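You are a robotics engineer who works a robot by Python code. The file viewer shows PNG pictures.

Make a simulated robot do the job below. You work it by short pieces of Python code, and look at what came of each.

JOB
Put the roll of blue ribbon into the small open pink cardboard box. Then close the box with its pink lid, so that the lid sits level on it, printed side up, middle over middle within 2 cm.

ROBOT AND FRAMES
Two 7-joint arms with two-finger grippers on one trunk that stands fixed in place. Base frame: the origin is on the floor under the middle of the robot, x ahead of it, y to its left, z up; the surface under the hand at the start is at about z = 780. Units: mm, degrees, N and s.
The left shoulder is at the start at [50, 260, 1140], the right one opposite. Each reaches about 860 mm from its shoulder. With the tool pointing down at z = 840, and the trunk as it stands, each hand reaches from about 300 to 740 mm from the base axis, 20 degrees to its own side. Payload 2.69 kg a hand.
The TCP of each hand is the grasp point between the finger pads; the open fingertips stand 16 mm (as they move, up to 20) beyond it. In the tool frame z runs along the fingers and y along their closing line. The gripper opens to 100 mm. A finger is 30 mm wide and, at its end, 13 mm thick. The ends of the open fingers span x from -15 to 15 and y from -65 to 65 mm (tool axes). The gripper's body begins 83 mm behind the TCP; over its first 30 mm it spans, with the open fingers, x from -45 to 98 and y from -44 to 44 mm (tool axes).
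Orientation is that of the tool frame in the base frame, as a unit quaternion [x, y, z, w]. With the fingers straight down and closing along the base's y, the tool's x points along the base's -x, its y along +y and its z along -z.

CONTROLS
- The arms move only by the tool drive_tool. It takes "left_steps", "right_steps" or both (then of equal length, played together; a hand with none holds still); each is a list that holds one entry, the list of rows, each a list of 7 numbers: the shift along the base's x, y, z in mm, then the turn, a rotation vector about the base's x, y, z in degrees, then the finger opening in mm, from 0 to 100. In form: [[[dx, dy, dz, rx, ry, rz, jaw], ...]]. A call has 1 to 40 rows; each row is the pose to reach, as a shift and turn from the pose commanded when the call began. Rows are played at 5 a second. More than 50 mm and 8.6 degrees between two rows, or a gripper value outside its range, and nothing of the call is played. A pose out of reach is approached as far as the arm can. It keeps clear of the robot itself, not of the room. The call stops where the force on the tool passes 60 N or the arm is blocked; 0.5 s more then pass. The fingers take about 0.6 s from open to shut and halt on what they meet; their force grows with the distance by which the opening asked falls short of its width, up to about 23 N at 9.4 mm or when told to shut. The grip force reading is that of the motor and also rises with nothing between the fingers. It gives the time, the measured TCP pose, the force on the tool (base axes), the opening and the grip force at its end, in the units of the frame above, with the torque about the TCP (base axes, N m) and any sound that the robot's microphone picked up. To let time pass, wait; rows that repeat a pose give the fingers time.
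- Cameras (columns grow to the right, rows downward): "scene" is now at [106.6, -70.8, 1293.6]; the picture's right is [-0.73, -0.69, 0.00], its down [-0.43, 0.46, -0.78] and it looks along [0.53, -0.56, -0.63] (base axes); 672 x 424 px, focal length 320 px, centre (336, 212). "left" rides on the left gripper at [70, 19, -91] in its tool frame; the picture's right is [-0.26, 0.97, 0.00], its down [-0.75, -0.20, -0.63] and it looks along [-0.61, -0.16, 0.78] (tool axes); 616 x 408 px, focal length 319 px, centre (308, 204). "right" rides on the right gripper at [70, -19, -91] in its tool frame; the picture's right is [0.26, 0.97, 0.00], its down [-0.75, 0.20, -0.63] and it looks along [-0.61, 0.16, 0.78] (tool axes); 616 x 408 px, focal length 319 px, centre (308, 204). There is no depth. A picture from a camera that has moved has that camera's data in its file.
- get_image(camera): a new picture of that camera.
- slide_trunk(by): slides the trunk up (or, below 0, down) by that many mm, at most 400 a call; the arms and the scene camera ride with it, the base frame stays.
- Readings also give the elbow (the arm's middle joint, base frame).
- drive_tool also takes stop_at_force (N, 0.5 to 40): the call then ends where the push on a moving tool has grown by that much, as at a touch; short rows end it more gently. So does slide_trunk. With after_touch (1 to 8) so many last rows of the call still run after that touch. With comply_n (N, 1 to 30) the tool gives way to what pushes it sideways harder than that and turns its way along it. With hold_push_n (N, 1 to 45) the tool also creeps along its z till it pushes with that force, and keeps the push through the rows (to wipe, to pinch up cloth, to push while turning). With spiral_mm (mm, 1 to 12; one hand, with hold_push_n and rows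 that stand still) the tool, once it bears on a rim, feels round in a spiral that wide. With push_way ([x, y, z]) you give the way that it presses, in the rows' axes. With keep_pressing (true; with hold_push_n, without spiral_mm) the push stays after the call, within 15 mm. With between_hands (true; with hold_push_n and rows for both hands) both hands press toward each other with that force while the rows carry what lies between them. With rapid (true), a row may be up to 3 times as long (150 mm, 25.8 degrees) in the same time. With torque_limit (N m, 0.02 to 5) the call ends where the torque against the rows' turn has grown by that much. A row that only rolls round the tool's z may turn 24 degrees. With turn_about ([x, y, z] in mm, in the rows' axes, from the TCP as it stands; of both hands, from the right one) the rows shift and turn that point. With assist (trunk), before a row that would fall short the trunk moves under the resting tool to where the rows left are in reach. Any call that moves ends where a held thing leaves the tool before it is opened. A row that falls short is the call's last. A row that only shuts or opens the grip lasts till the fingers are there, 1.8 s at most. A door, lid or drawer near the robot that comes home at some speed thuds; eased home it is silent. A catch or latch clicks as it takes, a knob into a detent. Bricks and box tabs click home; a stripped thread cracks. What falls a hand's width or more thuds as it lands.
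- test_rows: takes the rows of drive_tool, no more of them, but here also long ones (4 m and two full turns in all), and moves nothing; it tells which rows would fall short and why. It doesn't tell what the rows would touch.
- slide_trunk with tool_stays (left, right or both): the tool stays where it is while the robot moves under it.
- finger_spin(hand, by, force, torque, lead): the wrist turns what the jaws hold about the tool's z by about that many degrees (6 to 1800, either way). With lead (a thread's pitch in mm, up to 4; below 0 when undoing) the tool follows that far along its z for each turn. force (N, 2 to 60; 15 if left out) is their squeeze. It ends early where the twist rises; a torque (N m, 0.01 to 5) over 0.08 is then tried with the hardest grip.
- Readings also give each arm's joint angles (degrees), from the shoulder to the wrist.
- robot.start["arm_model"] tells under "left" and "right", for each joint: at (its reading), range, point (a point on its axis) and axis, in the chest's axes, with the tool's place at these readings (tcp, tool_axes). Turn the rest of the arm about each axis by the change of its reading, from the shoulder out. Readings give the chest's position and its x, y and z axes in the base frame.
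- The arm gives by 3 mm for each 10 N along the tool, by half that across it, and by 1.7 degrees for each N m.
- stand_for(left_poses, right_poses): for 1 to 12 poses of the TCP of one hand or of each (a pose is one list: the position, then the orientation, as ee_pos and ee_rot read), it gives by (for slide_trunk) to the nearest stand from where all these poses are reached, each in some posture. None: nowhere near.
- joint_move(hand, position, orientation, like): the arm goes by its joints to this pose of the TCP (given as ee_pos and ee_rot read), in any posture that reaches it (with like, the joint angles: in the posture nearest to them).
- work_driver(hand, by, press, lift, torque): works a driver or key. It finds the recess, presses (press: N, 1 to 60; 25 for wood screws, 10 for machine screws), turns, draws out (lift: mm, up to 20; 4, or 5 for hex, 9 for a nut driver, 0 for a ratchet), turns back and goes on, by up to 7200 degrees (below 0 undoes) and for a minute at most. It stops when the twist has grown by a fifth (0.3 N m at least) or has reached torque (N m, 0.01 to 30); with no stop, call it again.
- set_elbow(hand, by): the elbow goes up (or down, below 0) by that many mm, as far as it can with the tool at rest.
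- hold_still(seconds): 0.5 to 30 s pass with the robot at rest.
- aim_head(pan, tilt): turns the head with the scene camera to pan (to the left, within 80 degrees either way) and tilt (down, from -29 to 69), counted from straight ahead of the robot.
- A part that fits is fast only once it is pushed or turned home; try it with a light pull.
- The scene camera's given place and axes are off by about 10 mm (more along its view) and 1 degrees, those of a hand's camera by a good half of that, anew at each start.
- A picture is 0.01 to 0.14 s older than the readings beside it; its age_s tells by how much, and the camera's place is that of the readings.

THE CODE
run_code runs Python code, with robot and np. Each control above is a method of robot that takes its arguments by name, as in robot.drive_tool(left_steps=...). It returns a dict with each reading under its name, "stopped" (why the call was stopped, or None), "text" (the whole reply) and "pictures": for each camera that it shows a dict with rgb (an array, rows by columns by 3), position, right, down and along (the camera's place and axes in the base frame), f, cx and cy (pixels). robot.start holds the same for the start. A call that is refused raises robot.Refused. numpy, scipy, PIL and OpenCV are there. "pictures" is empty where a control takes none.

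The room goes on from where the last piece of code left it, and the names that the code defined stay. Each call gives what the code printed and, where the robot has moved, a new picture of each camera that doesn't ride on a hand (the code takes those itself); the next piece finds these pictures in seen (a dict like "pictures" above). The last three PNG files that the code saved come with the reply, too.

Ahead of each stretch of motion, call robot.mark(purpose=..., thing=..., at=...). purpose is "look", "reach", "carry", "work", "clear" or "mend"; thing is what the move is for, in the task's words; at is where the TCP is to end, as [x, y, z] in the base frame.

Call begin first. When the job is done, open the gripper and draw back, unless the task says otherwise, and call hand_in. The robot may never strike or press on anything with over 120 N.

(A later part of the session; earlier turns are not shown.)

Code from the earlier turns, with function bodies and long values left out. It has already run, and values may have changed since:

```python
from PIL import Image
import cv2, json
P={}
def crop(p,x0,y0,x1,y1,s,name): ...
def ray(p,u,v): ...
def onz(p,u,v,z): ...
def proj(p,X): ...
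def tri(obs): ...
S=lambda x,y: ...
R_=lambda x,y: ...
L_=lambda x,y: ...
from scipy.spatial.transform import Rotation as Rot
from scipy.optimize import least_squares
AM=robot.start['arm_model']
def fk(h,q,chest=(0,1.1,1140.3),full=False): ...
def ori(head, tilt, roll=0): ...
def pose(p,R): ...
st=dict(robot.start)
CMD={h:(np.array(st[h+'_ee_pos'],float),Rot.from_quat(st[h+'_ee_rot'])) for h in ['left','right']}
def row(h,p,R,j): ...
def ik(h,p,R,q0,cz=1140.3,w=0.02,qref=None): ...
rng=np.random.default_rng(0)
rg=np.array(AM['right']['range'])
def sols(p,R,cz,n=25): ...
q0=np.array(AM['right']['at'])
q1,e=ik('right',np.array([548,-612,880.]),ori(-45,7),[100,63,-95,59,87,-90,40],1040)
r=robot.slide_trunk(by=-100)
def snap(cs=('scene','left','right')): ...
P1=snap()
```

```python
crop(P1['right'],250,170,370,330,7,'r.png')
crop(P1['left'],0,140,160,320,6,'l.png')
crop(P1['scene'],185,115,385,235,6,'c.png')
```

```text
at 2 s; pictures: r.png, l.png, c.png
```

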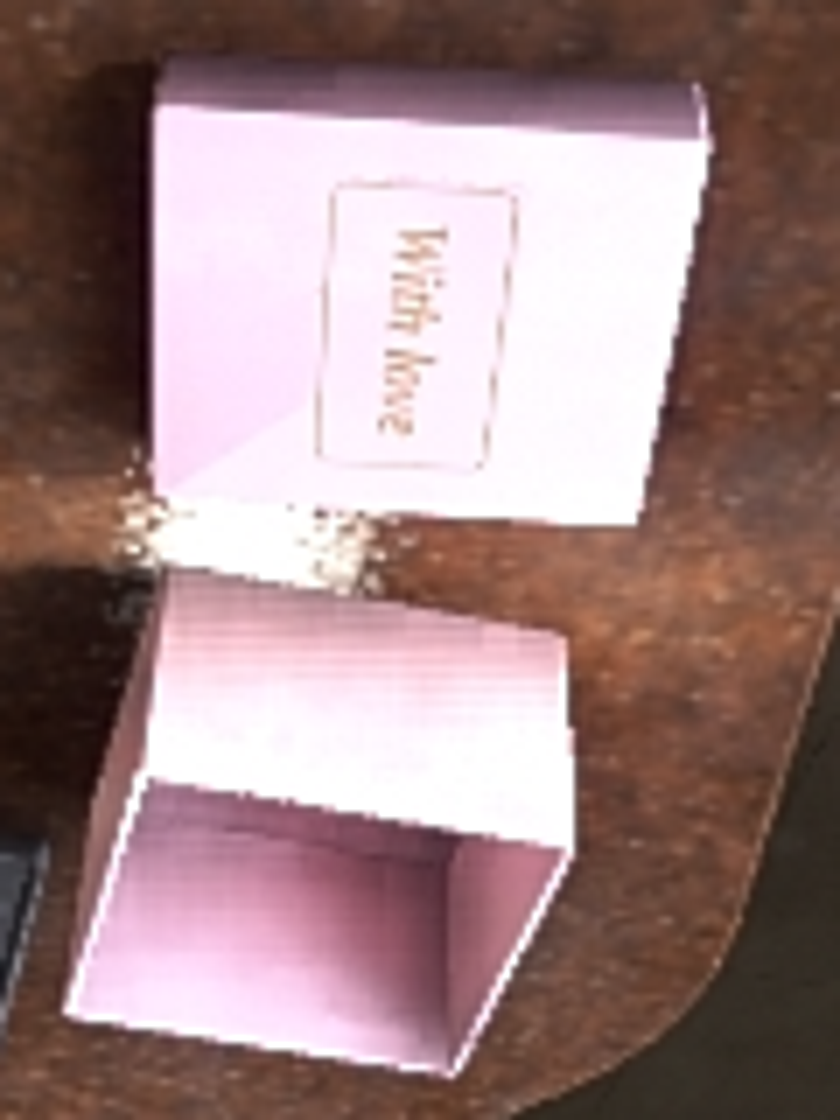

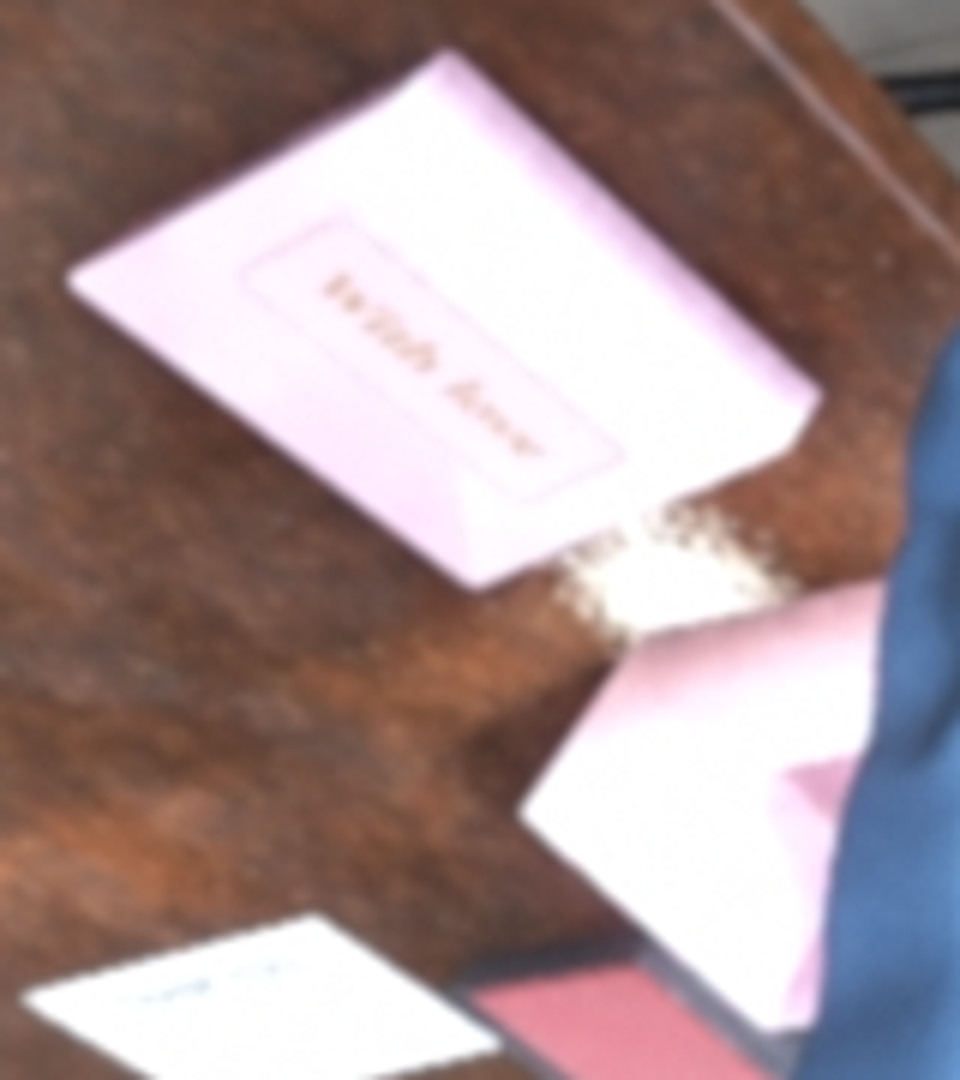

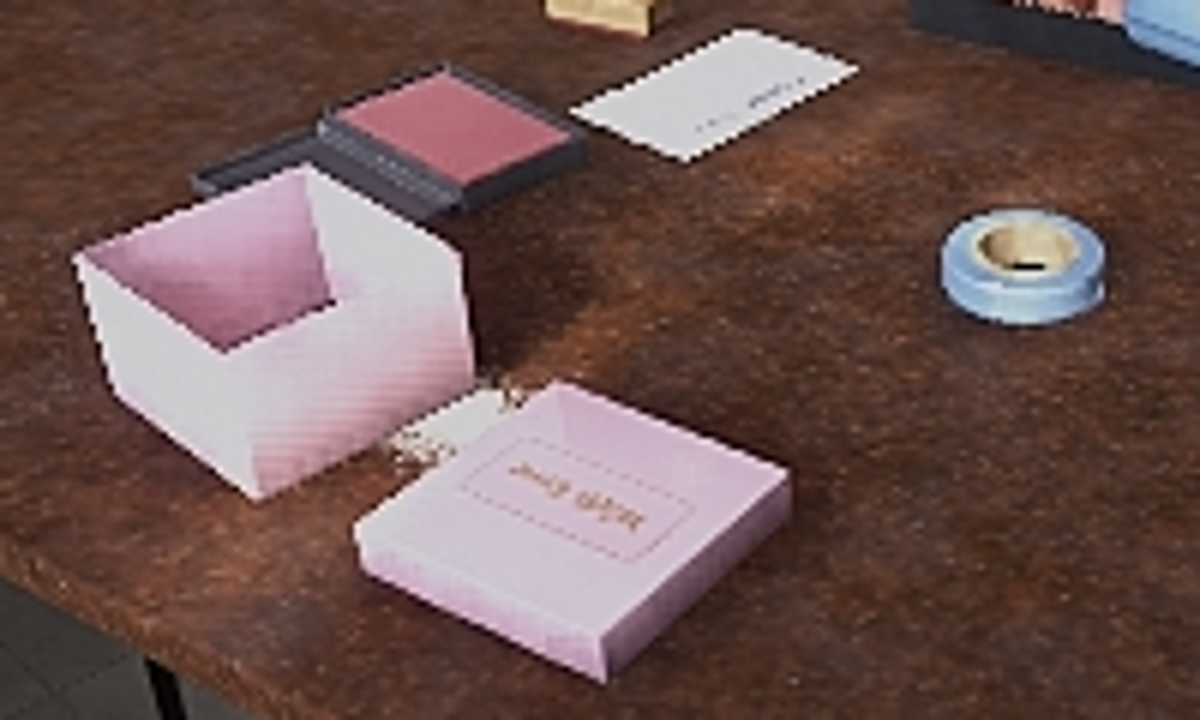

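```python
OBS=[] # (cam name, pic, point name, uv)
def add(c,p,x0,y0,s,d):
    for k,(x,y) in d.items(): OBS.append((c,p,k,(x0+x/s,y0+y/s)))
add('scene',P['scene'],190,140,6,{'A':(555,435),'B':(769,528),'C':(601,705),'D':(370,585),'c':(600,740),'b':(767,568),'d':(374,617),'E':(320,223),'F':(462,315),'G':(253,430),'H':(108,324),'f':(476,430),'g':(279,552),'h':(143,440),'k1':(668,192),'k2':(561,137),'k3':(722,45),'k4':(831,92)})
add('right',P['right'],250,130,7,{'B':(196,127),'C':(669,160),'D':(611,524),'A':(190,497),'b':(203,93),'c':(664,118),'F':(183,733),'G':(559,803),'H':(454,1036),'E':(112,972),'f':(203,577),'g':(549,645)})
add('left',P['left'],0,100,6,{'B':(334,295),'D':(945,455),'A':(662,589),'d':(968,412),'c':(668,92),'F':(701,777),'f':(790,650),'k1':(486,917),'k4':(212,1003)})
add('scene',P1['scene'],185,115,6,{'A':(558,379),'B':(792,470),'C':(603,637),'D':(353,527),'c':(605,685),'b':(791,514),'d':(361,570),'E':(307,162),'F':(462,253),'G':(224,356),'H':(72,258),'f':(474,381),'g':(257,502),'h':(114,394),'k1':(686,162),'k2':(568,112),'k3':(744,27),'k4':(861,68)})
add('right',P1['right'],250,170,7,{'B':(154,103),'C':(711,141),'D':(637,525),'A':(154,495),'b':(165,57),'c':(703,84),'F':(142,772),'G':(575,850),'H':(455,1079),'E':(64,1015),'f':(165,566),'g':(567,636)})
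add('left',P1['left'],0,140,6,{'B':(64,280),'D':(790,449),'A':(476,593),'d':(824,396),'c':(448,46),'F':(518,812),'f':(632,645),'E':(767,1037),'k1':(316,912),'k4':(18,997),'k2':(505,1045)})
def sq(cx,cy,yaw,a,b,z):
    c,s=np.cos(np.radians(yaw)),np.sin(np.radians(yaw))
    return [np.array([cx+c*i*a/2-s*j*b/2,cy+s*i*a/2+c*j*b/2,z]) for i,j in [(1,-1),(-1,-1),(-1,1),(1,1)]]
def corr(p,d):
    M=np.array([p['right'],p['down'],p['along']]).T
    M2=M@Rot.from_rotvec(np.radians(d[3:6])).as_matrix()
    q=dict(p);q['position']=p['position']+M@d[:3];q['right'],q['down'],q['along']=M2.T
    return q
def model(x):
    zt=x[0];D={}
    for n,v in zip('ABCD',sq(*x[1:6],zt+x[6])):D[n]=v
    for n,v in zip('abcd',sq(*x[1:6],zt)):D[n]=v
    for n,v in zip('EFGH',sq(*x[7:12],zt+x[12])):D[n]=v
    for n,v in zip('efgh',sq(*x[7:12],zt)):D[n]=v
    for i in range(4):D['k%d'%(i+1)]=np.array([x[13+2*i],x[14+2*i],zt+.5])
    return D
CI={'scene':21,'right':27,'left':33}
def res(x):
    D=model(x);r=[]
    for c,p,k,uv in OBS: r+=list((proj(corr(p,x[CI[c]:CI[c]+6]),D[k])-uv)/0.4)
    for c in CI:
        s=1 if c=='scene' else .6
        r+=list(x[CI[c]:CI[c]+3]/(7*s))+list(x[CI[c]+3:CI[c]+6]/(.7*s))
    r.append((x[0]-780)/5)
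    return np.array(r)
x0=np.r_[780,550,-382,11,108,108,20,700,-365,0,100,100,60,745,-596,825,-593,836,-718,758,-726,np.zeros(18)]
s=least_squares(res,x0);xb=s.x;sd=np.sqrt(np.diag(np.linalg.inv(s.jac.T@s.jac)))
np.set_printoptions(precision=2,suppress=True)
print(xb[:13],sd[:13],sep='\n');print(xb[21:].reshape(3,6));print(np.sqrt(np.mean(s.fun**2)))
```

```text
[ 780.69  544.71 -382.15   11.    106.52  106.49   17.97  696.12 -366.4
    0.15   98.76   99.41   60.01]
[2.51 3.12 3.11 0.27 0.4  0.4  0.32 3.39 3.43 0.3  0.63 0.42 0.36]
[[ 0.61 -6.74 -5.19 -0.75  0.61 -0.38]
 [-1.13  2.49  4.23 -0.25  0.05 -0.12]
 [-1.24 -4.25 -1.4  -0.03 -0.41  0.18]]
1.0252937912489415
at 2 s; pictures: none, as the robot has not moved
```

```python
CAL={c:xb[CI[c]:CI[c]+6].copy() for c in CI}
print(onz(corr(P['scene'],CAL['scene']),190+983/6,140+297/6,796),onz(corr(P1['scene'],CAL['scene']),185+1024/6,115+252/6,796))
robot.mark(purpose='reach',thing='roll of blue ribbon',at=[553,-620,802])
r=robot.joint_move(hand='right',position=[546,-612,880],orientation=[float(v) for v in ori(-45,6).as_quat()],like=[98,63,-95,58,88,-88,40]);print(r['text'])
P2=snap()
Image.fromarray(P2['right']['rgb']).resize((1232,816),Image.BICUBIC).save('right.png')
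```

```text
[ 544.64 -620.31  796.  ] [ 545.11 -620.73  796.  ]
time_s: 5.3
left_ee_pos: [443.7, -20.2, 1047.1]
left_ee_rot: [0.0, 1.0, 0.0, 0.0]
left_wrist_force: [0.5, -0.4, -0.3]
left_torque: [-0.02, 0.01, -0.03]
left_finger_gap: 100.0
left_finger_force: 0.1
left_joint angles: [112.2, 6.1, -81.7, 78.5, -69.8, 104.2, -103.4]
left_elbow: [355.5, 274.4, 1167.7]
right_ee_pos: [546.9, -610.7, 880.5]
right_ee_rot: [0.381, 0.923, -0.02, 0.047]
right_wrist_force: [0.3, -0.4, -0.1]
right_torque: [-0.01, 0.0, -0.01]
right_finger_gap: 100.1
right_finger_force: 0.0
right_joint angles: [94.8, 63.1, -89.0, 57.4, 85.2, -91.2, 38.9]
right_elbow: [217.5, -543.4, 1052.0]
trunk travel left (down, up): [-98.0, 225.0]
chest position: [-0.2, -0.6, 1038.8]
chest axes: [[1.0, 0.0, 0.0], [0.0, 1.0, -0.0002], [0.0, 0.0002, 1.0]]
head pan, tilt: [-46.8, 39.2]
at 5 s; pictures: scene, right.png
```

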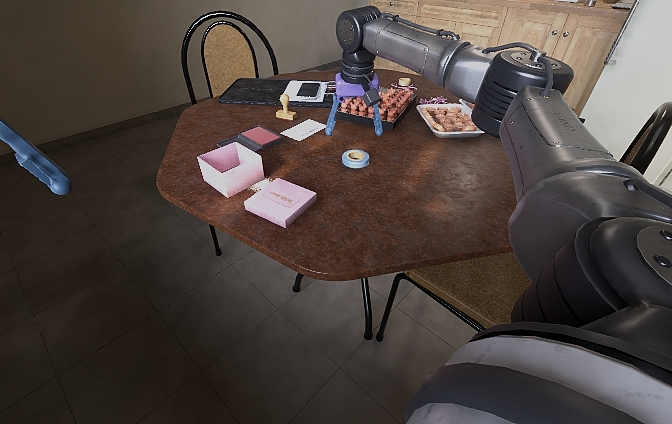

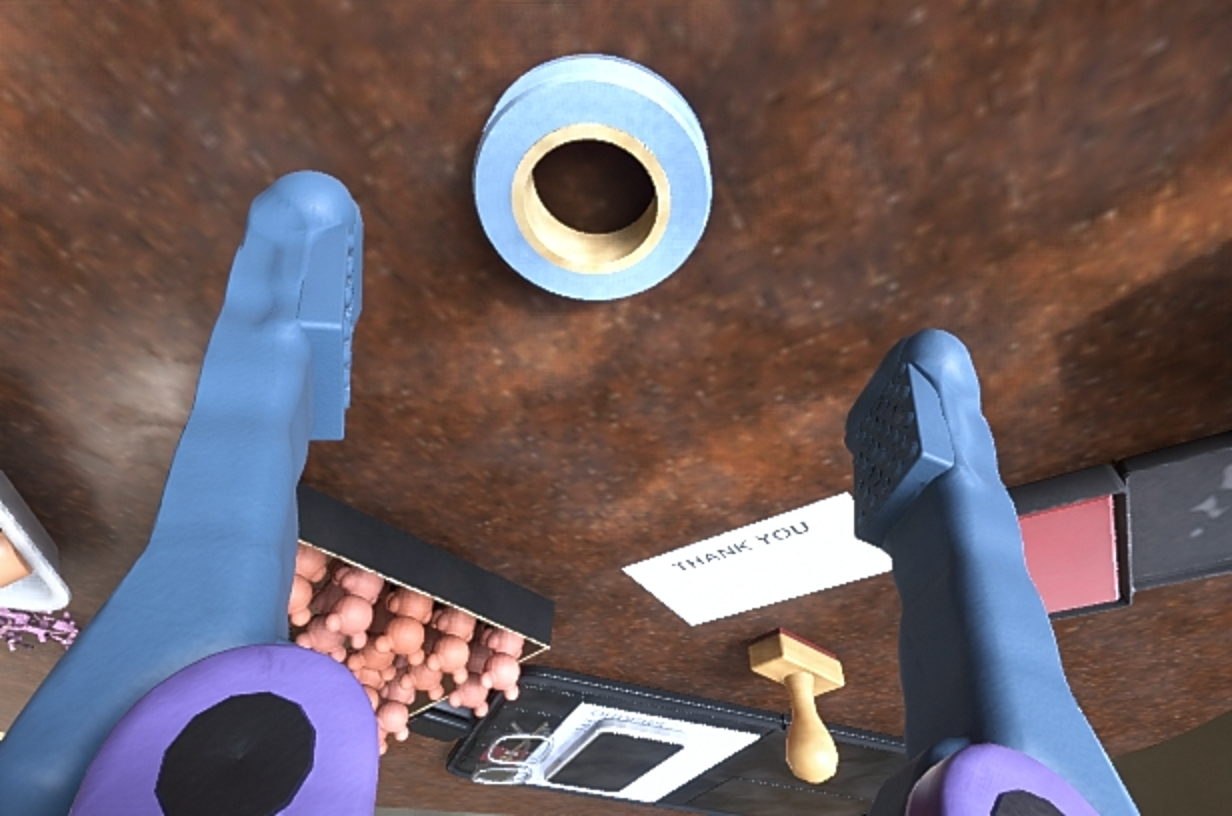

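```python
crop(P2['right'],226,18,366,158,7,'r.png')
add('right',P2['right'],0,0,2,{'k4':(621,569),'k3':(692,626)})
RING=[] # (cam,pic,circle name,uv)
def addr(c,p,x0,y0,s,name,l):
    for x,y in l: RING.append((c,p,name,(x0+x/s,y0+y/s)))
addr('right',P2['right'],0,0,2,'top',[(475,190),(711,200),(597,300),(590,80),(510,267),(680,268)])
addr('right',P2['right'],0,0,2,'hole',[(526,200),(657,198),(590,139),(593,260)])
addr('right',P2['right'],0,0,2,'holeb',[(597,235)])
addr('right',P2['right'],0,0,2,'bot',[(592,54)])
addr('scene',P['scene'],190,140,6,'ctr',[(984,294)])
addr('scene',P1['scene'],185,115,6,'ctr',[(1025,250)])
def res2(x):
    r=list(res(x));cx,cy,ro,ri,h=x[39:44]
    for c,p,n,uv in RING:
        q=corr(p,x[CI[c]:CI[c]+6])
        if n=='ctr': r+=list((proj(q,[cx,cy,x[0]+h])-uv)/.5);continue
        z=x[0]+(h if n in('top','hole') else 0);rr=ro if n in('top','bot') else ri
        r.append((np.linalg.norm(onz(q,*uv,z)[:2]-[cx,cy])-rr)/.4)
    return np.array(r)
s=least_squares(res2,np.r_[xb[:39],545,-620,34,19,16]);xb=s.x;sd=np.sqrt(np.diag(np.linalg.inv(s.jac.T@s.jac)))
print(xb[:13],sd[:13],xb[39:],sd[39:],sep='\n');print(xb[21:39].reshape(3,6));print(np.sqrt(np.mean(s.fun**2)),s.fun[-16:])
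```

```text
[ 781.24  543.96 -386.53   10.91  106.76  106.73   18.01  695.94 -371.08
    0.05   99.15   99.62   60.12]
[2.48 1.84 2.06 0.22 0.37 0.37 0.32 2.17 2.38 0.26 0.59 0.4  0.35]
[ 544.83 -627.44   33.12   18.41   15.75]
[1.81 1.68 0.29 0.21 0.7 ]
[[ 3.11 -7.01 -5.19 -0.6   0.72 -0.31]
 [-4.24  0.37  1.93 -0.36 -0.06 -0.04]
 [-4.09 -4.54 -1.9  -0.13 -0.53  0.14]]
1.006299556900209 [-0.75  0.35 -0.86 -1.33  0.43  0.24  0.59 -0.35 -0.61 -0.58  0.96  1.92
 -0.06 -0.11  0.02 -0.03]
at 5 s; pictures: r.png
```

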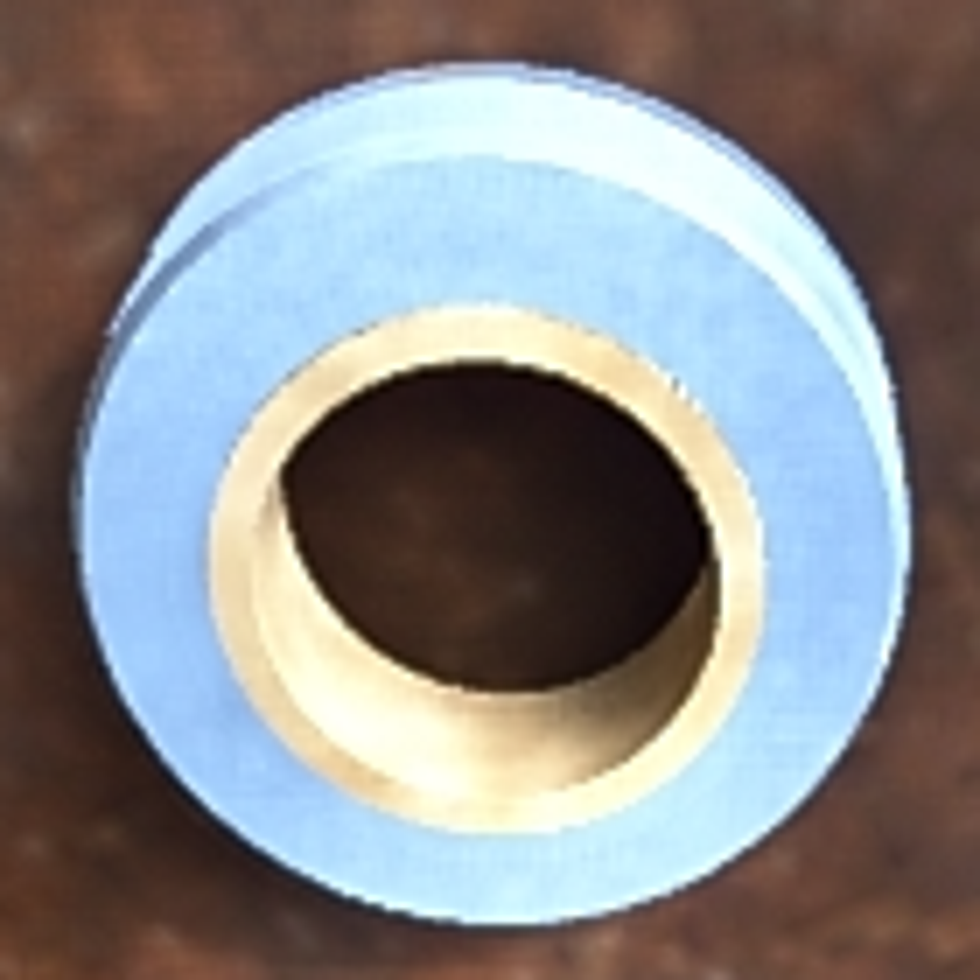

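```python
CAL={c:xb[CI[c]:CI[c]+6].copy() for c in CI}
r2=r
def tool(r,h='right'): return np.array(r[h+'_ee_pos'],float),Rot.from_quat(r[h+'_ee_rot'])
T,R=tool(r2)
im=cv2.resize(P2['right']['rgb'],None,fx=2,fy=2,interpolation=cv2.INTER_CUBIC).copy()
def sphere(im,p,X,rad,col,s=2,off=(0,0)):
    d=X-p['position'];d/=np.linalg.norm(d);a=np.cross(d,[.1,.2,1]);a/=np.linalg.norm(a);b=np.cross(d,a)
    pp=np.array([(proj(p,X+rad*(a*np.cos(t)+b*np.sin(t)))-off)*s for t in np.linspace(0,6.283,40)])
    cv2.polylines(im,[pp.round().astype(np.int32)],True,col,1)
for p,col in [(P2['right'],(255,0,0)),(corr(P2['right'],CAL['right']),(0,255,0))]:
    for x in (8.5,-8.5):
        for y in (58.5,-58.5): sphere(im,p,T+R.apply([x,y,9.5]),6.5,col)
Image.fromarray(im).save('o.png')
crop(P2['right'],100,70,200,230,6,'f1.png');crop(P1['right'],410,150,520,290,7,'f2.png')
```

```text
at 5 s; pictures: o.png, f1.png, f2.png
```

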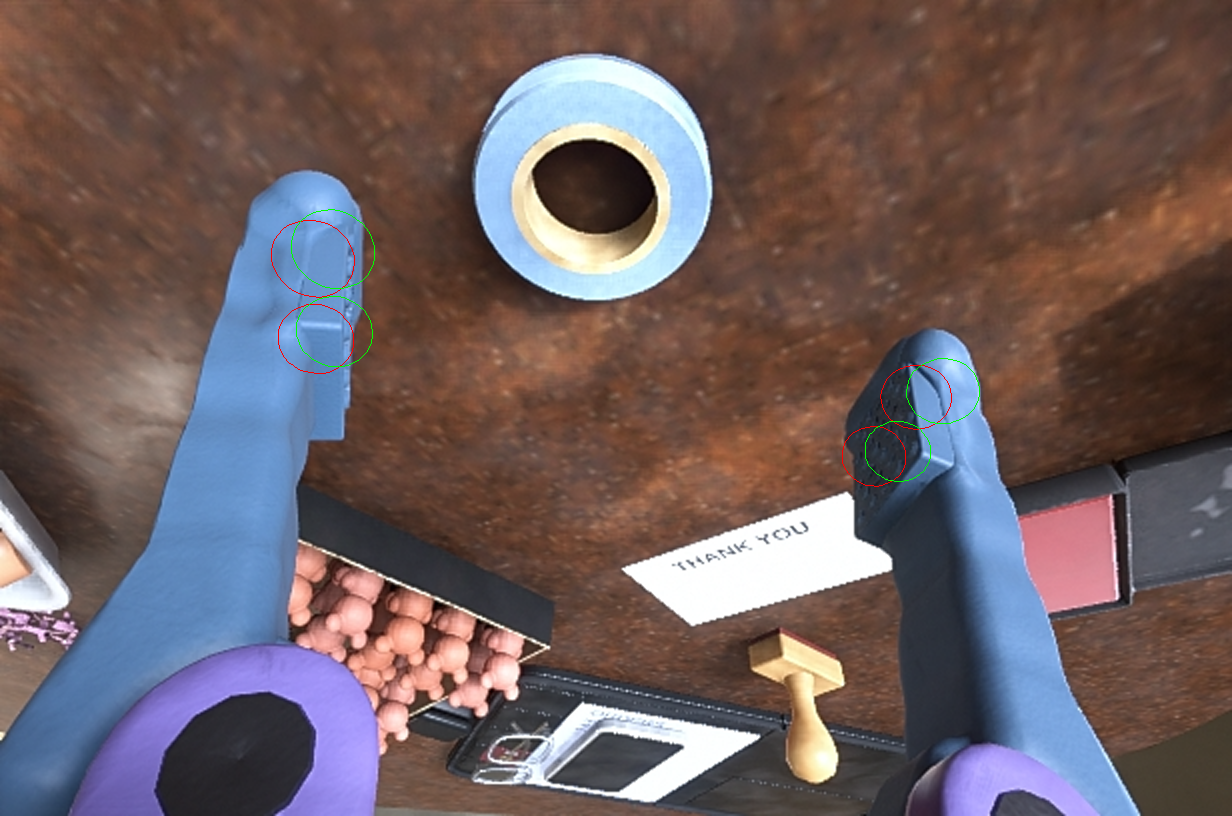

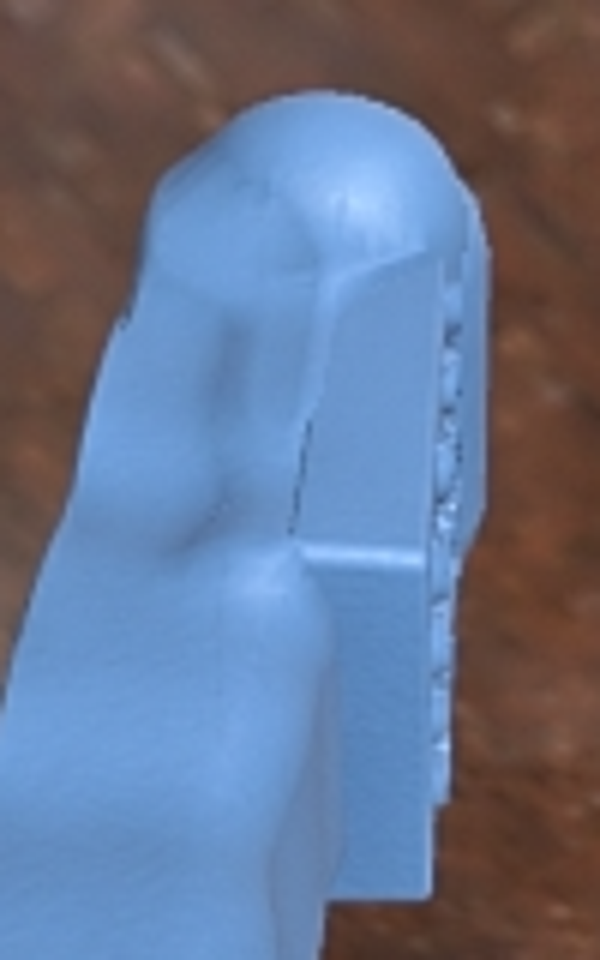

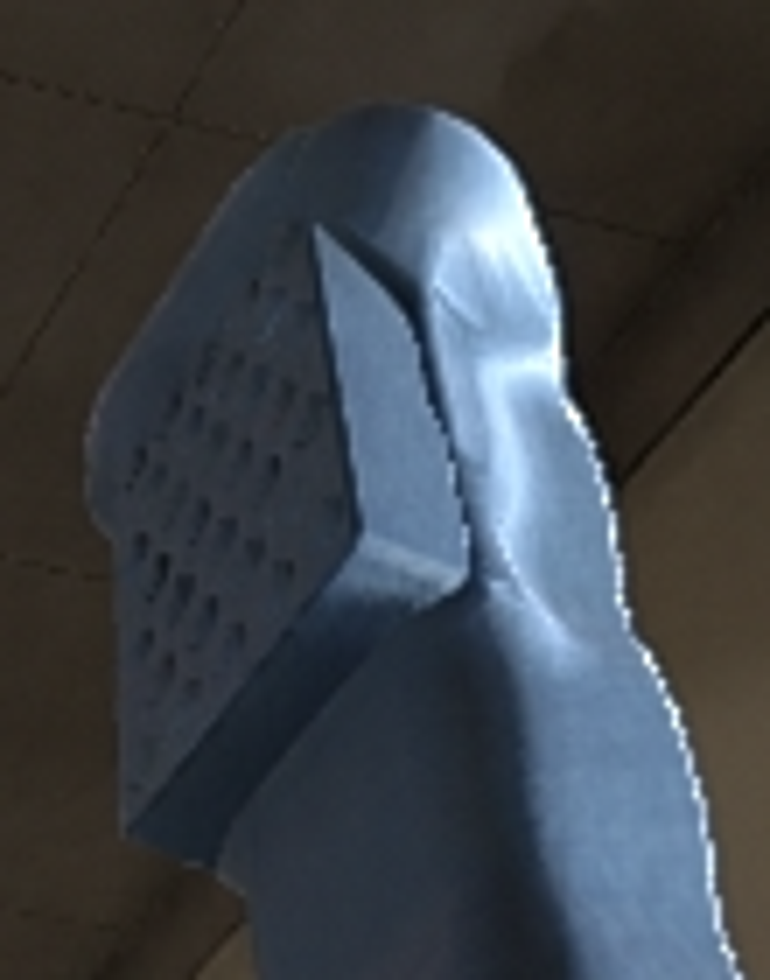

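```python
FO=[]
def addf(c,p,TR,x0,y0,s,l):
    for n,sx,sy,x,y in l: FO.append((c,p,TR,n,sx,sy,(x0+x/s,y0+y/s)))
TR2=tool(r2)
addf('right',P2['right'],TR2,100,70,6,[('p',1,-1,425,556),('p',-1,-1,432,897),('d',1,-1,440,252)])
addf('right',P2['right'],TR2,410,150,7,[('p',1,1,360,532),('p',-1,1,124,832),('d',1,1,318,225)])
addf('left',P2['left'],tool(r2,'left'),0,0,2,[('p',1,1,903,402),('p',-1,1,903,494),('d',1,1,898,292),('p',1,-1,357,503),('p',-1,-1,420,579),('d',1,-1,369,412)])
addf('scene',P['scene'],tool(robot.start),350,0,6,[('p',-1,-1,445,448),('p',1,-1,527,462)])
def res3(x):
    r=list(res2(x));a,yp,zp,yd,zd=x[44:49]
    for c,p,(T,R),n,sx,sy,uv in FO:
        v=[sx*a,sy*yp,zp] if n=='p' else [sx*a,sy*yd,zd]
        r+=list((proj(corr(p,x[CI[c]:CI[c]+6]),T+R.apply(v))-uv)/.8)
    return np.array(r)
s=least_squares(res3,np.r_[xb[:44],11,44,-15,52,10]);xc=s.x;sd=np.sqrt(np.diag(np.linalg.inv(s.jac.T@s.jac)))
print(xc[:13],sd[:13],xc[39:],sd[39:],sep='\n');print(xc[21:39].reshape(3,6));print(np.sqrt(np.mean(s.fun**2)),s.fun[-28:])
for rr,PP in [(robot.start,P),(r2,P2)]:
  for h in ['right','left']:
    T,R=tool(rr,h);print(h,R.inv().apply(PP[h]['position']-T),R.inv().apply(PP[h]['along'])*100)
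r=robot.get_image(camera='right');print(r['text'])
```

```text
[ 782.09  544.67 -382.75   11.12  106.79  106.62   18.17  696.5  -366.88
    0.32   99.     99.4    60.2 ]
[2.43 0.96 0.57 0.12 0.3  0.3  0.31 1.18 0.73 0.18 0.51 0.36 0.33]
[ 548.82 -626.16   33.15   18.36   15.21   10.78   44.34  -17.67   52.68
   10.01]
[0.81 0.58 0.25 0.2  0.68 0.19 0.63 2.55 0.76 2.73]
[[ 1.88 -3.72 -5.87 -0.39  0.55 -0.37]
 [-0.99  2.92  3.7  -0.3  -0.04 -0.26]
 [-0.81 -5.15 -6.13 -0.17 -0.3   0.03]]
1.0606478834611548 [ 0.76  0.19 -0.6   0.29  0.14  1.23  0.16  0.22  0.38 -0.36 -1.33 -1.08
  0.72 -1.81 -0.56  1.75  0.7   0.68  2.02  0.75 -1.66 -0.27 -1.78 -0.97
 -0.08  0.27  0.51  1.71]
right [ 70.18 -20.5  -91.26] [-60.99  16.21  77.58]
left [ 70.2  18.5 -89. ] [-60.78 -16.11  77.76]
right [ 69.75 -20.55 -92.48] [-60.83  16.16  77.7 ]
left [ 69.9  17.7 -89.5] [-60.87 -16.17  77.68]
taken
at 5 s; pictures: none, as the robot has not moved
```

```python
CAL={c:xc[CI[c]:CI[c]+6].copy() for c in CI}
from scipy.spatial.transform import Slerp
from scipy.interpolate import PchipInterpolator
CUR={'p':tool(r2)[0],'R':ori(-45,6),'j':100.}
def path(wps,step=30,rstep=6,nmin=3):
    """smooth rows through waypoints (p,R,jaw), eased at both ends"""
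    ps=np.array([CUR['p']]+[w[0] for w in wps],float);Rs=Rot.concatenate([CUR['R']]+[w[1] for w in wps]);js=np.array([CUR['j']]+[w[2] for w in wps],float)
    d=[max(np.linalg.norm(ps[i+1]-ps[i])/step,np.degrees((Rs[i+1]*Rs[i].inv()).magnitude())/rstep,.3) for i in range(len(wps))]
    t=np.r_[0,np.cumsum(d)];n=max(nmin,int(np.ceil(t[-1]))+2)
    v=np.ones(n);v[0]=.45;v[-1]=.25
    if n>3: v[1]=.8;v[-2]=.6
    u=np.minimum(np.cumsum(v)/v.sum()*t[-1],t[-1])
    return list(zip(PchipInterpolator(t,ps)(u),[Slerp(t,Rs)(a) for a in u],np.interp(u,t,js)))
def rows(pl): return [[float(x) for x in p-CUR['p']]+[float(x) for x in (R*CUR['R'].inv()).as_rotvec(degrees=True)]+[float(j)] for p,R,j in pl]
def show(r):
    print('stopped',r['stopped'],'t',r['time_s'])
    for k in ['ee_pos','ee_rot','wrist_force','torque','finger_gap','finger_force','joint angles','elbow']: print(' ',k,r['right_'+k],end=';')
    print(' chest',r['chest position'])
    known=('time_s','left_','right_','trunk','chest','head')
    print([l for l in r['text'].split('\n') if not l.startswith(known)])
def play(pl,**kw):
    global LAST
    r=robot.drive_tool(right_steps=[rows(pl)],**kw);LAST=r
    CUR.update(p=np.array(pl[-1][0],float),R=pl[-1][1],j=pl[-1][2])
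    if r['stopped']: CUR.update(p=tool(r)[0],R=tool(r)[1])
    show(r);return r
def test(pl): print(robot.test_rows(right_steps=[rows(pl)])['text'])
Rg=ori(-45,6);pg=np.array([547.9,-625.3,804.5])
test([(pg,Rg,80),(pg+[0,0,90],Rg,60),(np.array([697,-367,890.]),Rg,60),(np.array([697,-367,805.]),Rg,60)])
robot.mark(purpose='reach',thing='roll of blue ribbon',at=list(pg))
r=play(path([(pg+[0,0,30],Rg,84),(pg,Rg,84)],step=20))
P3=snap(['right']);r3=r
Image.fromarray(P3['right']['rgb']).resize((1232,816),Image.BICUBIC).save('right.png')
```

```text
every row is in reach
stopped None t 7.0
  ee_pos [546.5, -625.0, 804.1];  ee_rot [0.38, 0.923, -0.023, 0.049];  wrist_force [-0.1, -0.7, -0.6];  torque [-0.03, 0.0, 0.0];  finger_gap 83.3;  finger_force 0.0;  joint angles [87.3, 62.8, -92.1, 54.8, 87.6, -80.8, 37.3];  elbow [219.2, -543.6, 1031.9]; chest [-0.4, 1.1, 1038.3]
["right joints allow a turn about the tool's z of: [130.0, -210.0]"]
at 7 s; pictures: scene, right.png
```

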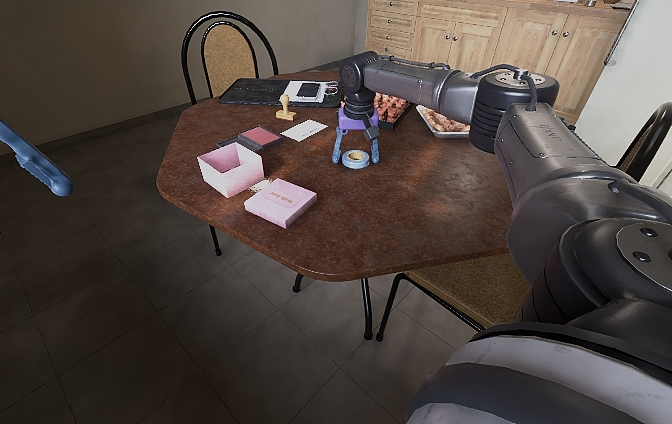

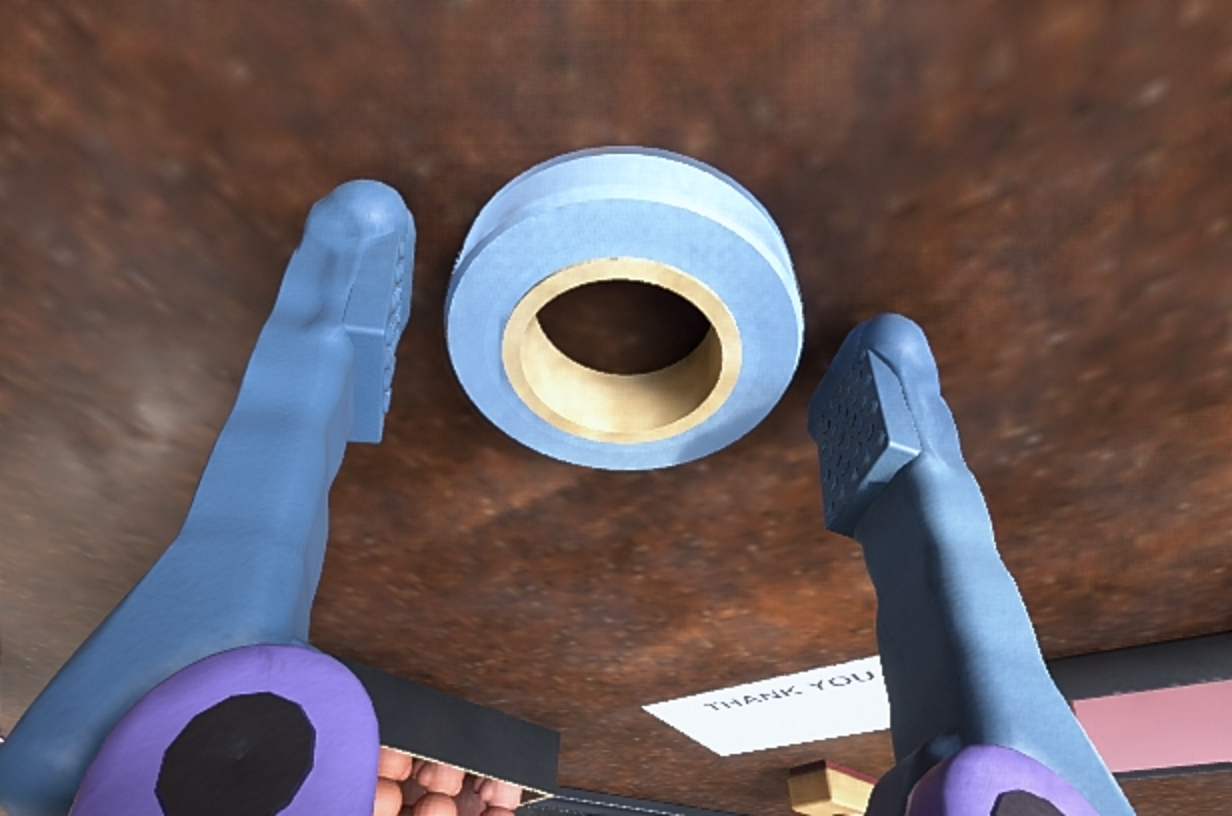

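```python
addr('right',P3['right'],0,0,2,'top',[(448,330),(801,340),(630,470),(620,198),(500,424),(760,418)])
addr('right',P3['right'],0,0,2,'hole',[(521,352),(723,352),(620,280),(622,431)])
addr('right',P3['right'],0,0,2,'holeb',[(625,375)])
addr('right',P3['right'],0,0,2,'bot',[(622,146)])
add('right',P3['right'],0,0,2,{'k4':(640,706),'k3':(722,757)})
s=least_squares(res3,xc);xc=s.x;sd=np.sqrt(np.diag(np.linalg.inv(s.jac.T@s.jac)))
print(xc[:13],sd[:13],xc[39:],sd[39:],sep='\n');print(xc[21:39].reshape(3,6));print(np.sqrt(np.mean(s.fun**2)))
r=play([(pg,Rg,56)]);r4=r
P4=snap(['right'])
Image.fromarray(P4['right']['rgb']).resize((1232,816),Image.BICUBIC).save('right.png')
```

```text
[ 780.63  547.   -385.02   11.1   107.18  107.06   18.42  699.53 -369.28
    0.33   99.39   99.76   60.66]
[2.35 0.91 0.5  0.12 0.28 0.29 0.3  1.1  0.67 0.18 0.51 0.34 0.32]
[ 549.27 -628.03   32.89   18.73   16.56   10.65   43.74  -18.95   52.
    8.37]
[0.78 0.51 0.16 0.14 0.37 0.18 0.6  2.53 0.73 2.7 ]
[[ 1.23 -4.68 -5.54 -0.38  0.62 -0.33]
 [ 0.04  3.9   3.8  -0.26 -0.48 -0.42]
 [-0.75 -4.26 -5.6  -0.25 -0.31  0.05]]
1.2498092070701528
stopped None t 7.8
  ee_pos [546.2, -625.1, 804.6];  ee_rot [0.38, 0.923, -0.023, 0.049];  wrist_force [0.2, 0.5, 0.8];  torque [0.01, -0.01, 0.01];  finger_gap 69.0;  finger_force 23.1;  joint angles [87.3, 62.9, -92.1, 54.8, 87.6, -80.8, 37.3];  elbow [218.2, -540.9, 1029.0]; chest [-0.5, 1.1, 1038.3]
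["right joints allow a turn about the tool's z of: [130.0, -210.0]"]
at 8 s; pictures: scene, right.png
```

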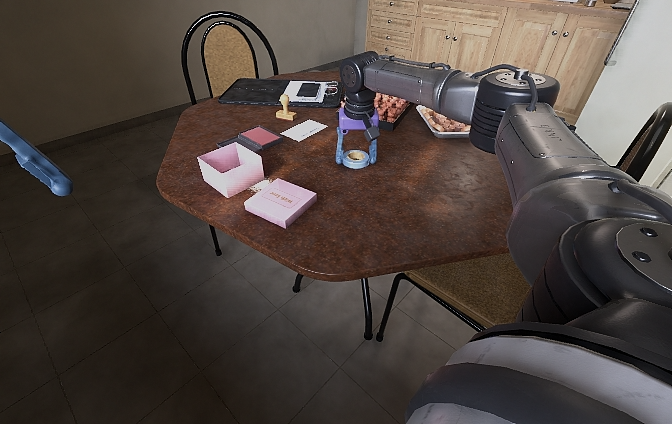

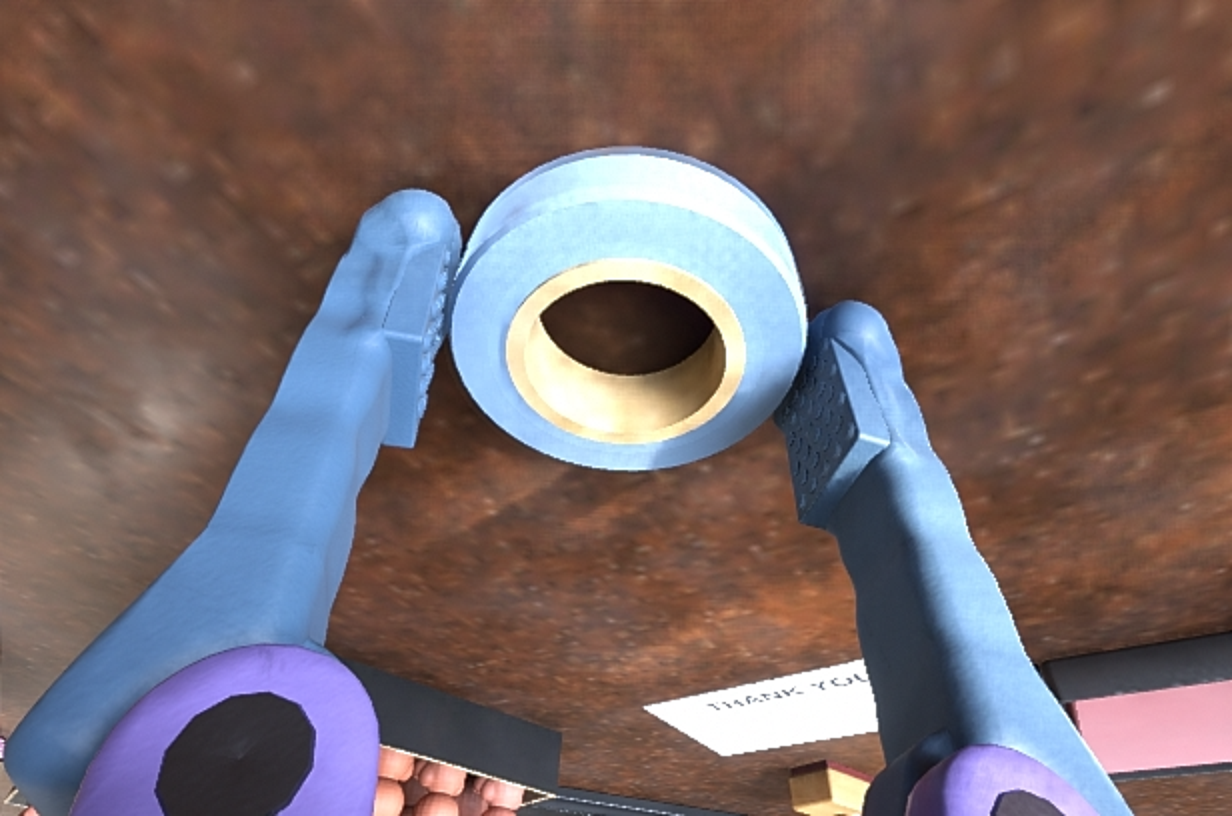

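```python
robot.mark(purpose='carry',thing='roll of blue ribbon',at=[698,-368,806])
r=play(path([(pg+[3,8,50],Rg,56),(np.array([625,-490,895.]),Rg,56),(np.array([698,-368,880.]),Rg,56)],step=36));r5=r
P5=snap()
Image.fromarray(P5['right']['rgb']).resize((1232,816),Image.BICUBIC).save('right.png')
crop(P5['scene'],165,85,325,235,6,'c.png')
```

```text
stopped None t 10.6
  ee_pos [697.1, -369.2, 879.0];  ee_rot [0.381, 0.923, -0.021, 0.046];  wrist_force [0.2, 0.4, -0.2];  torque [-0.01, -0.01, -0.01];  finger_gap 67.3;  finger_force 22.6;  joint angles [93.6, 22.2, -87.9, 27.7, 83.9, -90.9, 50.3];  elbow [361.3, -365.7, 1057.9]; chest [-0.4, 0.2, 1038.2]
["right joints allow a turn about the tool's z of: [120.0, -220.0]"]
at 11 s; pictures: scene, right.png, c.png
```

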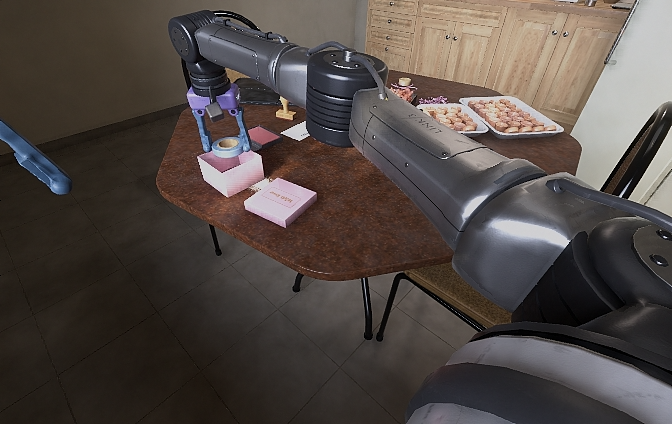

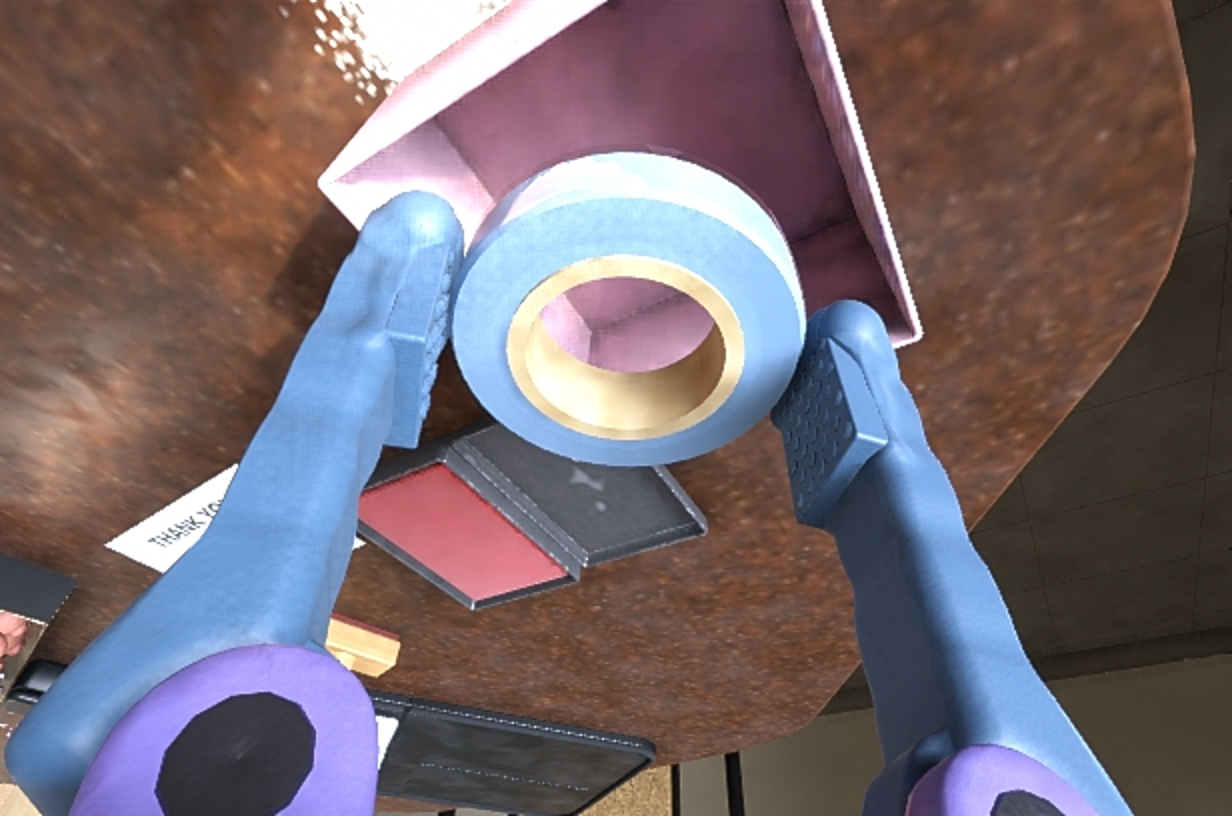

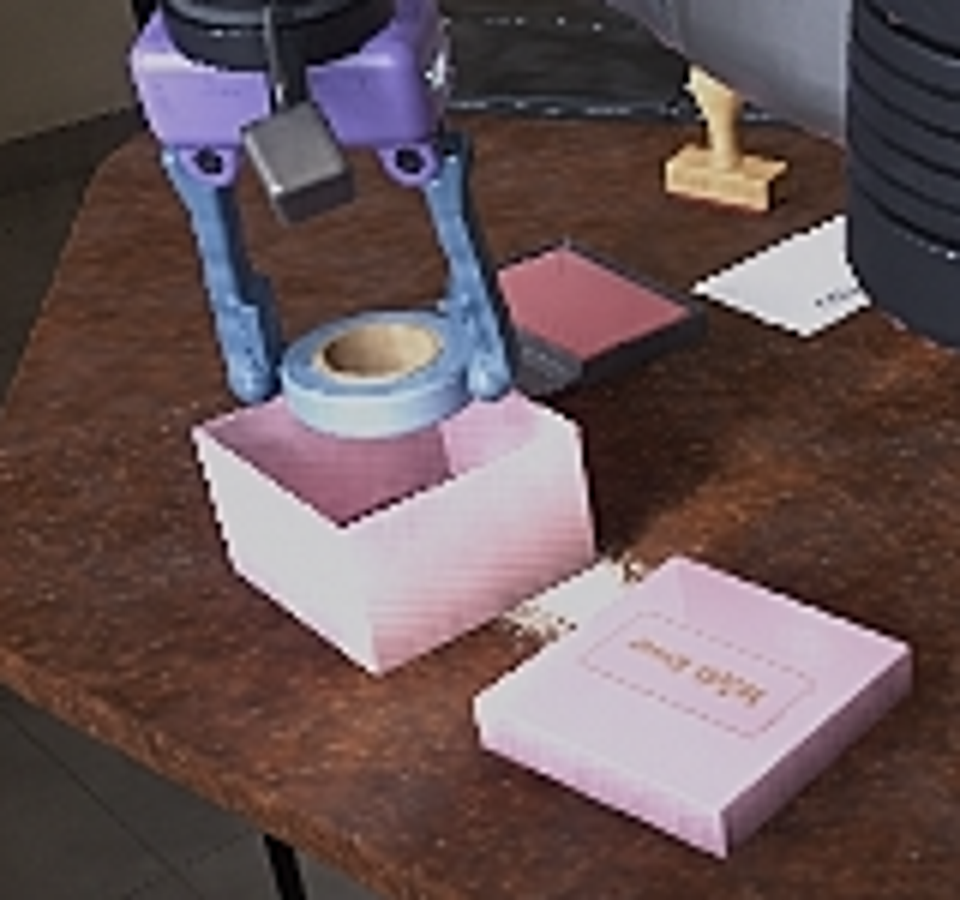

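```python
add('right',P5['right'],0,0,2,{'F':(317,183),'H':(923,337),'k1':(236,464),'k4':(103,545)})
OBS[:]=[o for o in OBS if not(o[1] is P5['right'] and o[2]=='k1')]
LINES=[] # (cam,pic,pt a,pt b,uv): uv lies on the edge a-b
LINES+= [('right',P5['right'],'G','H',(822/2,0))]
def dproj(p,X,k=0):
    d=np.array(X,float)-p['position'];w=d@p['along'];a=np.array([d@p['right'],d@p['down']])/w
    return np.array([p['cx'],p['cy']])+p['f']*a*(1+k*(a@a))
def undist(p,uv,k):
    b=(np.array(uv,float)-[p['cx'],p['cy']])/p['f'];a=b.copy()
    for i in range(8): a=b/(1+k*(a@a))
    return a*p['f']+[p['cx'],p['cy']]
def bundle(x0,kfree=True):
    pics=[]
    for o in OBS+RING+LINES:
        if not any(o[1] is p for p in pics): pics.append(o[1])
    idx={id(p):i for i,p in enumerate(pics)};cam={id(o[1]):o[0] for o in OBS+RING+LINES}
    KI={'scene':49,'right':50,'left':51}
    def cams(x): return {id(p):corr(p,x[CI[cam[id(p)]]:CI[cam[id(p)]]+6]+x[52+6*i:58+6*i]) for i,p in enumerate(pics)}
    def f(x):
        D=model(x);Q=cams(x);r=[]
        for c,p,k,uv in OBS: r+=list((dproj(Q[id(p)],D[k],x[KI[c]])-uv)/.4)
        for c,p,a,b,uv in LINES:
            A,B=proj(Q[id(p)],D[a]),proj(Q[id(p)],D[b]);t=(B-A)/np.linalg.norm(B-A);e=undist(p,uv,x[KI[c]])-A;r.append((t[0]*e[1]-t[1]*e[0])/.5)
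        cx,cy,ro,ri,h=x[39:44]
        for c,p,n,uv in RING:
            q=Q[id(p)]
            if n=='ctr': r+=list((dproj(q,[cx,cy,x[0]+h],x[KI[c]])-uv)/.5);continue
            z=x[0]+(h if n in('top','hole') else 0);rr=ro if n in('top','bot') else ri
            r.append((np.linalg.norm(onz(q,*undist(q,uv,x[KI[c]]),z)[:2]-[cx,cy])-rr)/.5)
        a,yp,zp,yd,zd=x[44:49]
        for c,p,(T,R),n,sx,sy,uv in FO:
            v=[sx*a,sy*yp,zp] if n=='p' else [sx*a,sy*yd,zd]
            r+=list((dproj(corr(p,x[CI[c]:CI[c]+6]),T+R.apply(v),x[KI[c]])-uv)/1.5)
        for c in CI:
            s=1 if c=='scene' else .6
            r+=list(x[CI[c]:CI[c]+3]/(7*s))+list(x[CI[c]+3:CI[c]+6]/(.7*s))
        r.append((x[0]-780)/3);r+=list(x[49:52]/(.05 if kfree else 1e-5))
        r+=list((x[52:].reshape(-1,6)/[.6,.6,.6,.06,.06,.06]).ravel())
        return np.array(r)
    xx=np.zeros(52+6*len(pics));xx[:len(x0)]=x0
    s=least_squares(f,xx,x_scale='jac');x=s.x;sd=np.sqrt(np.diag(np.linalg.inv(s.jac.T@s.jac)))
    print(x[:13],sd[:13],x[39:49],sd[39:49],x[49:52]*100,sd[49:52]*100,x[21:39].reshape(3,6),sep='\n');print('cost',2*s.cost,len(s.fun)-len(x))
    return x,cams(x)
xd,Q=bundle(xc);xe,Qe=bundle(xc,False)
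for x,QQ in [(xd,Q),(xe,Qe)]:
    q=corr(P5['right'],x[27:33]);a=onz(q,*undist(q,(317/2,183/2),x[50]),x[0]+x[12]);b=onz(q,*undist(q,(923/2,337/2),x[50]),x[0]+x[12]);print(a,b,(a+b)/2,np.linalg.norm(a-b)/2**.5)
```

```text
[ 778.3   546.8  -384.23   11.26  107.71  107.53   18.4   699.85 -367.93
    0.22   99.9   100.13   60.51]
[2.05 1.23 0.65 0.15 0.33 0.32 0.31 1.32 0.77 0.15 0.45 0.35 0.33]
[ 549.58 -627.7    33.32   18.97   16.89   10.75   44.19  -18.     52.58
    9.69]
[1.17 0.81 0.23 0.18 0.46 0.29 0.86 2.4  1.06 2.78]
[-1.41  0.4  -0.48]
[1.83 0.68 0.27]
[[ 1.78 -2.93 -5.43 -0.4   0.56 -0.53]
 [-0.3   3.44  3.23 -0.16 -0.32 -0.49]
 [-1.29 -4.74 -5.65 -0.09 -0.07 -0.03]]
cost 248.49280648875634 201
[ 778.46  546.21 -384.36   11.28  107.43  107.35   18.38  698.98 -368.04
    0.24   99.6    99.94   60.45]
[2.03 1.16 0.56 0.15 0.29 0.3  0.31 1.21 0.69 0.15 0.41 0.33 0.32]
[ 549.18 -627.46   33.24   18.92   16.84   10.77   44.38  -17.58   52.82
   10.26]
[1.12 0.79 0.23 0.18 0.45 0.29 0.84 2.39 1.04 2.76]
[-0.  0. -0.]
[0. 0. 0.]
[[ 2.73 -3.36 -5.91 -0.44  0.52 -0.54]
 [-0.49  3.23  3.3  -0.12 -0.27 -0.51]
 [-0.92 -5.03 -5.86 -0.07 -0.21 -0.06]]
cost 253.17087962346048 201
[ 649.65 -416.98  838.81] [ 748.59 -317.4   838.81] [ 699.12 -367.19  838.81] 99.2614386772742
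[ 649.34 -416.76  838.91] [ 748.04 -317.3   838.91] [ 698.69 -367.03  838.91] 99.07823480527536
at 11 s; pictures: none, as the robot has not moved
```

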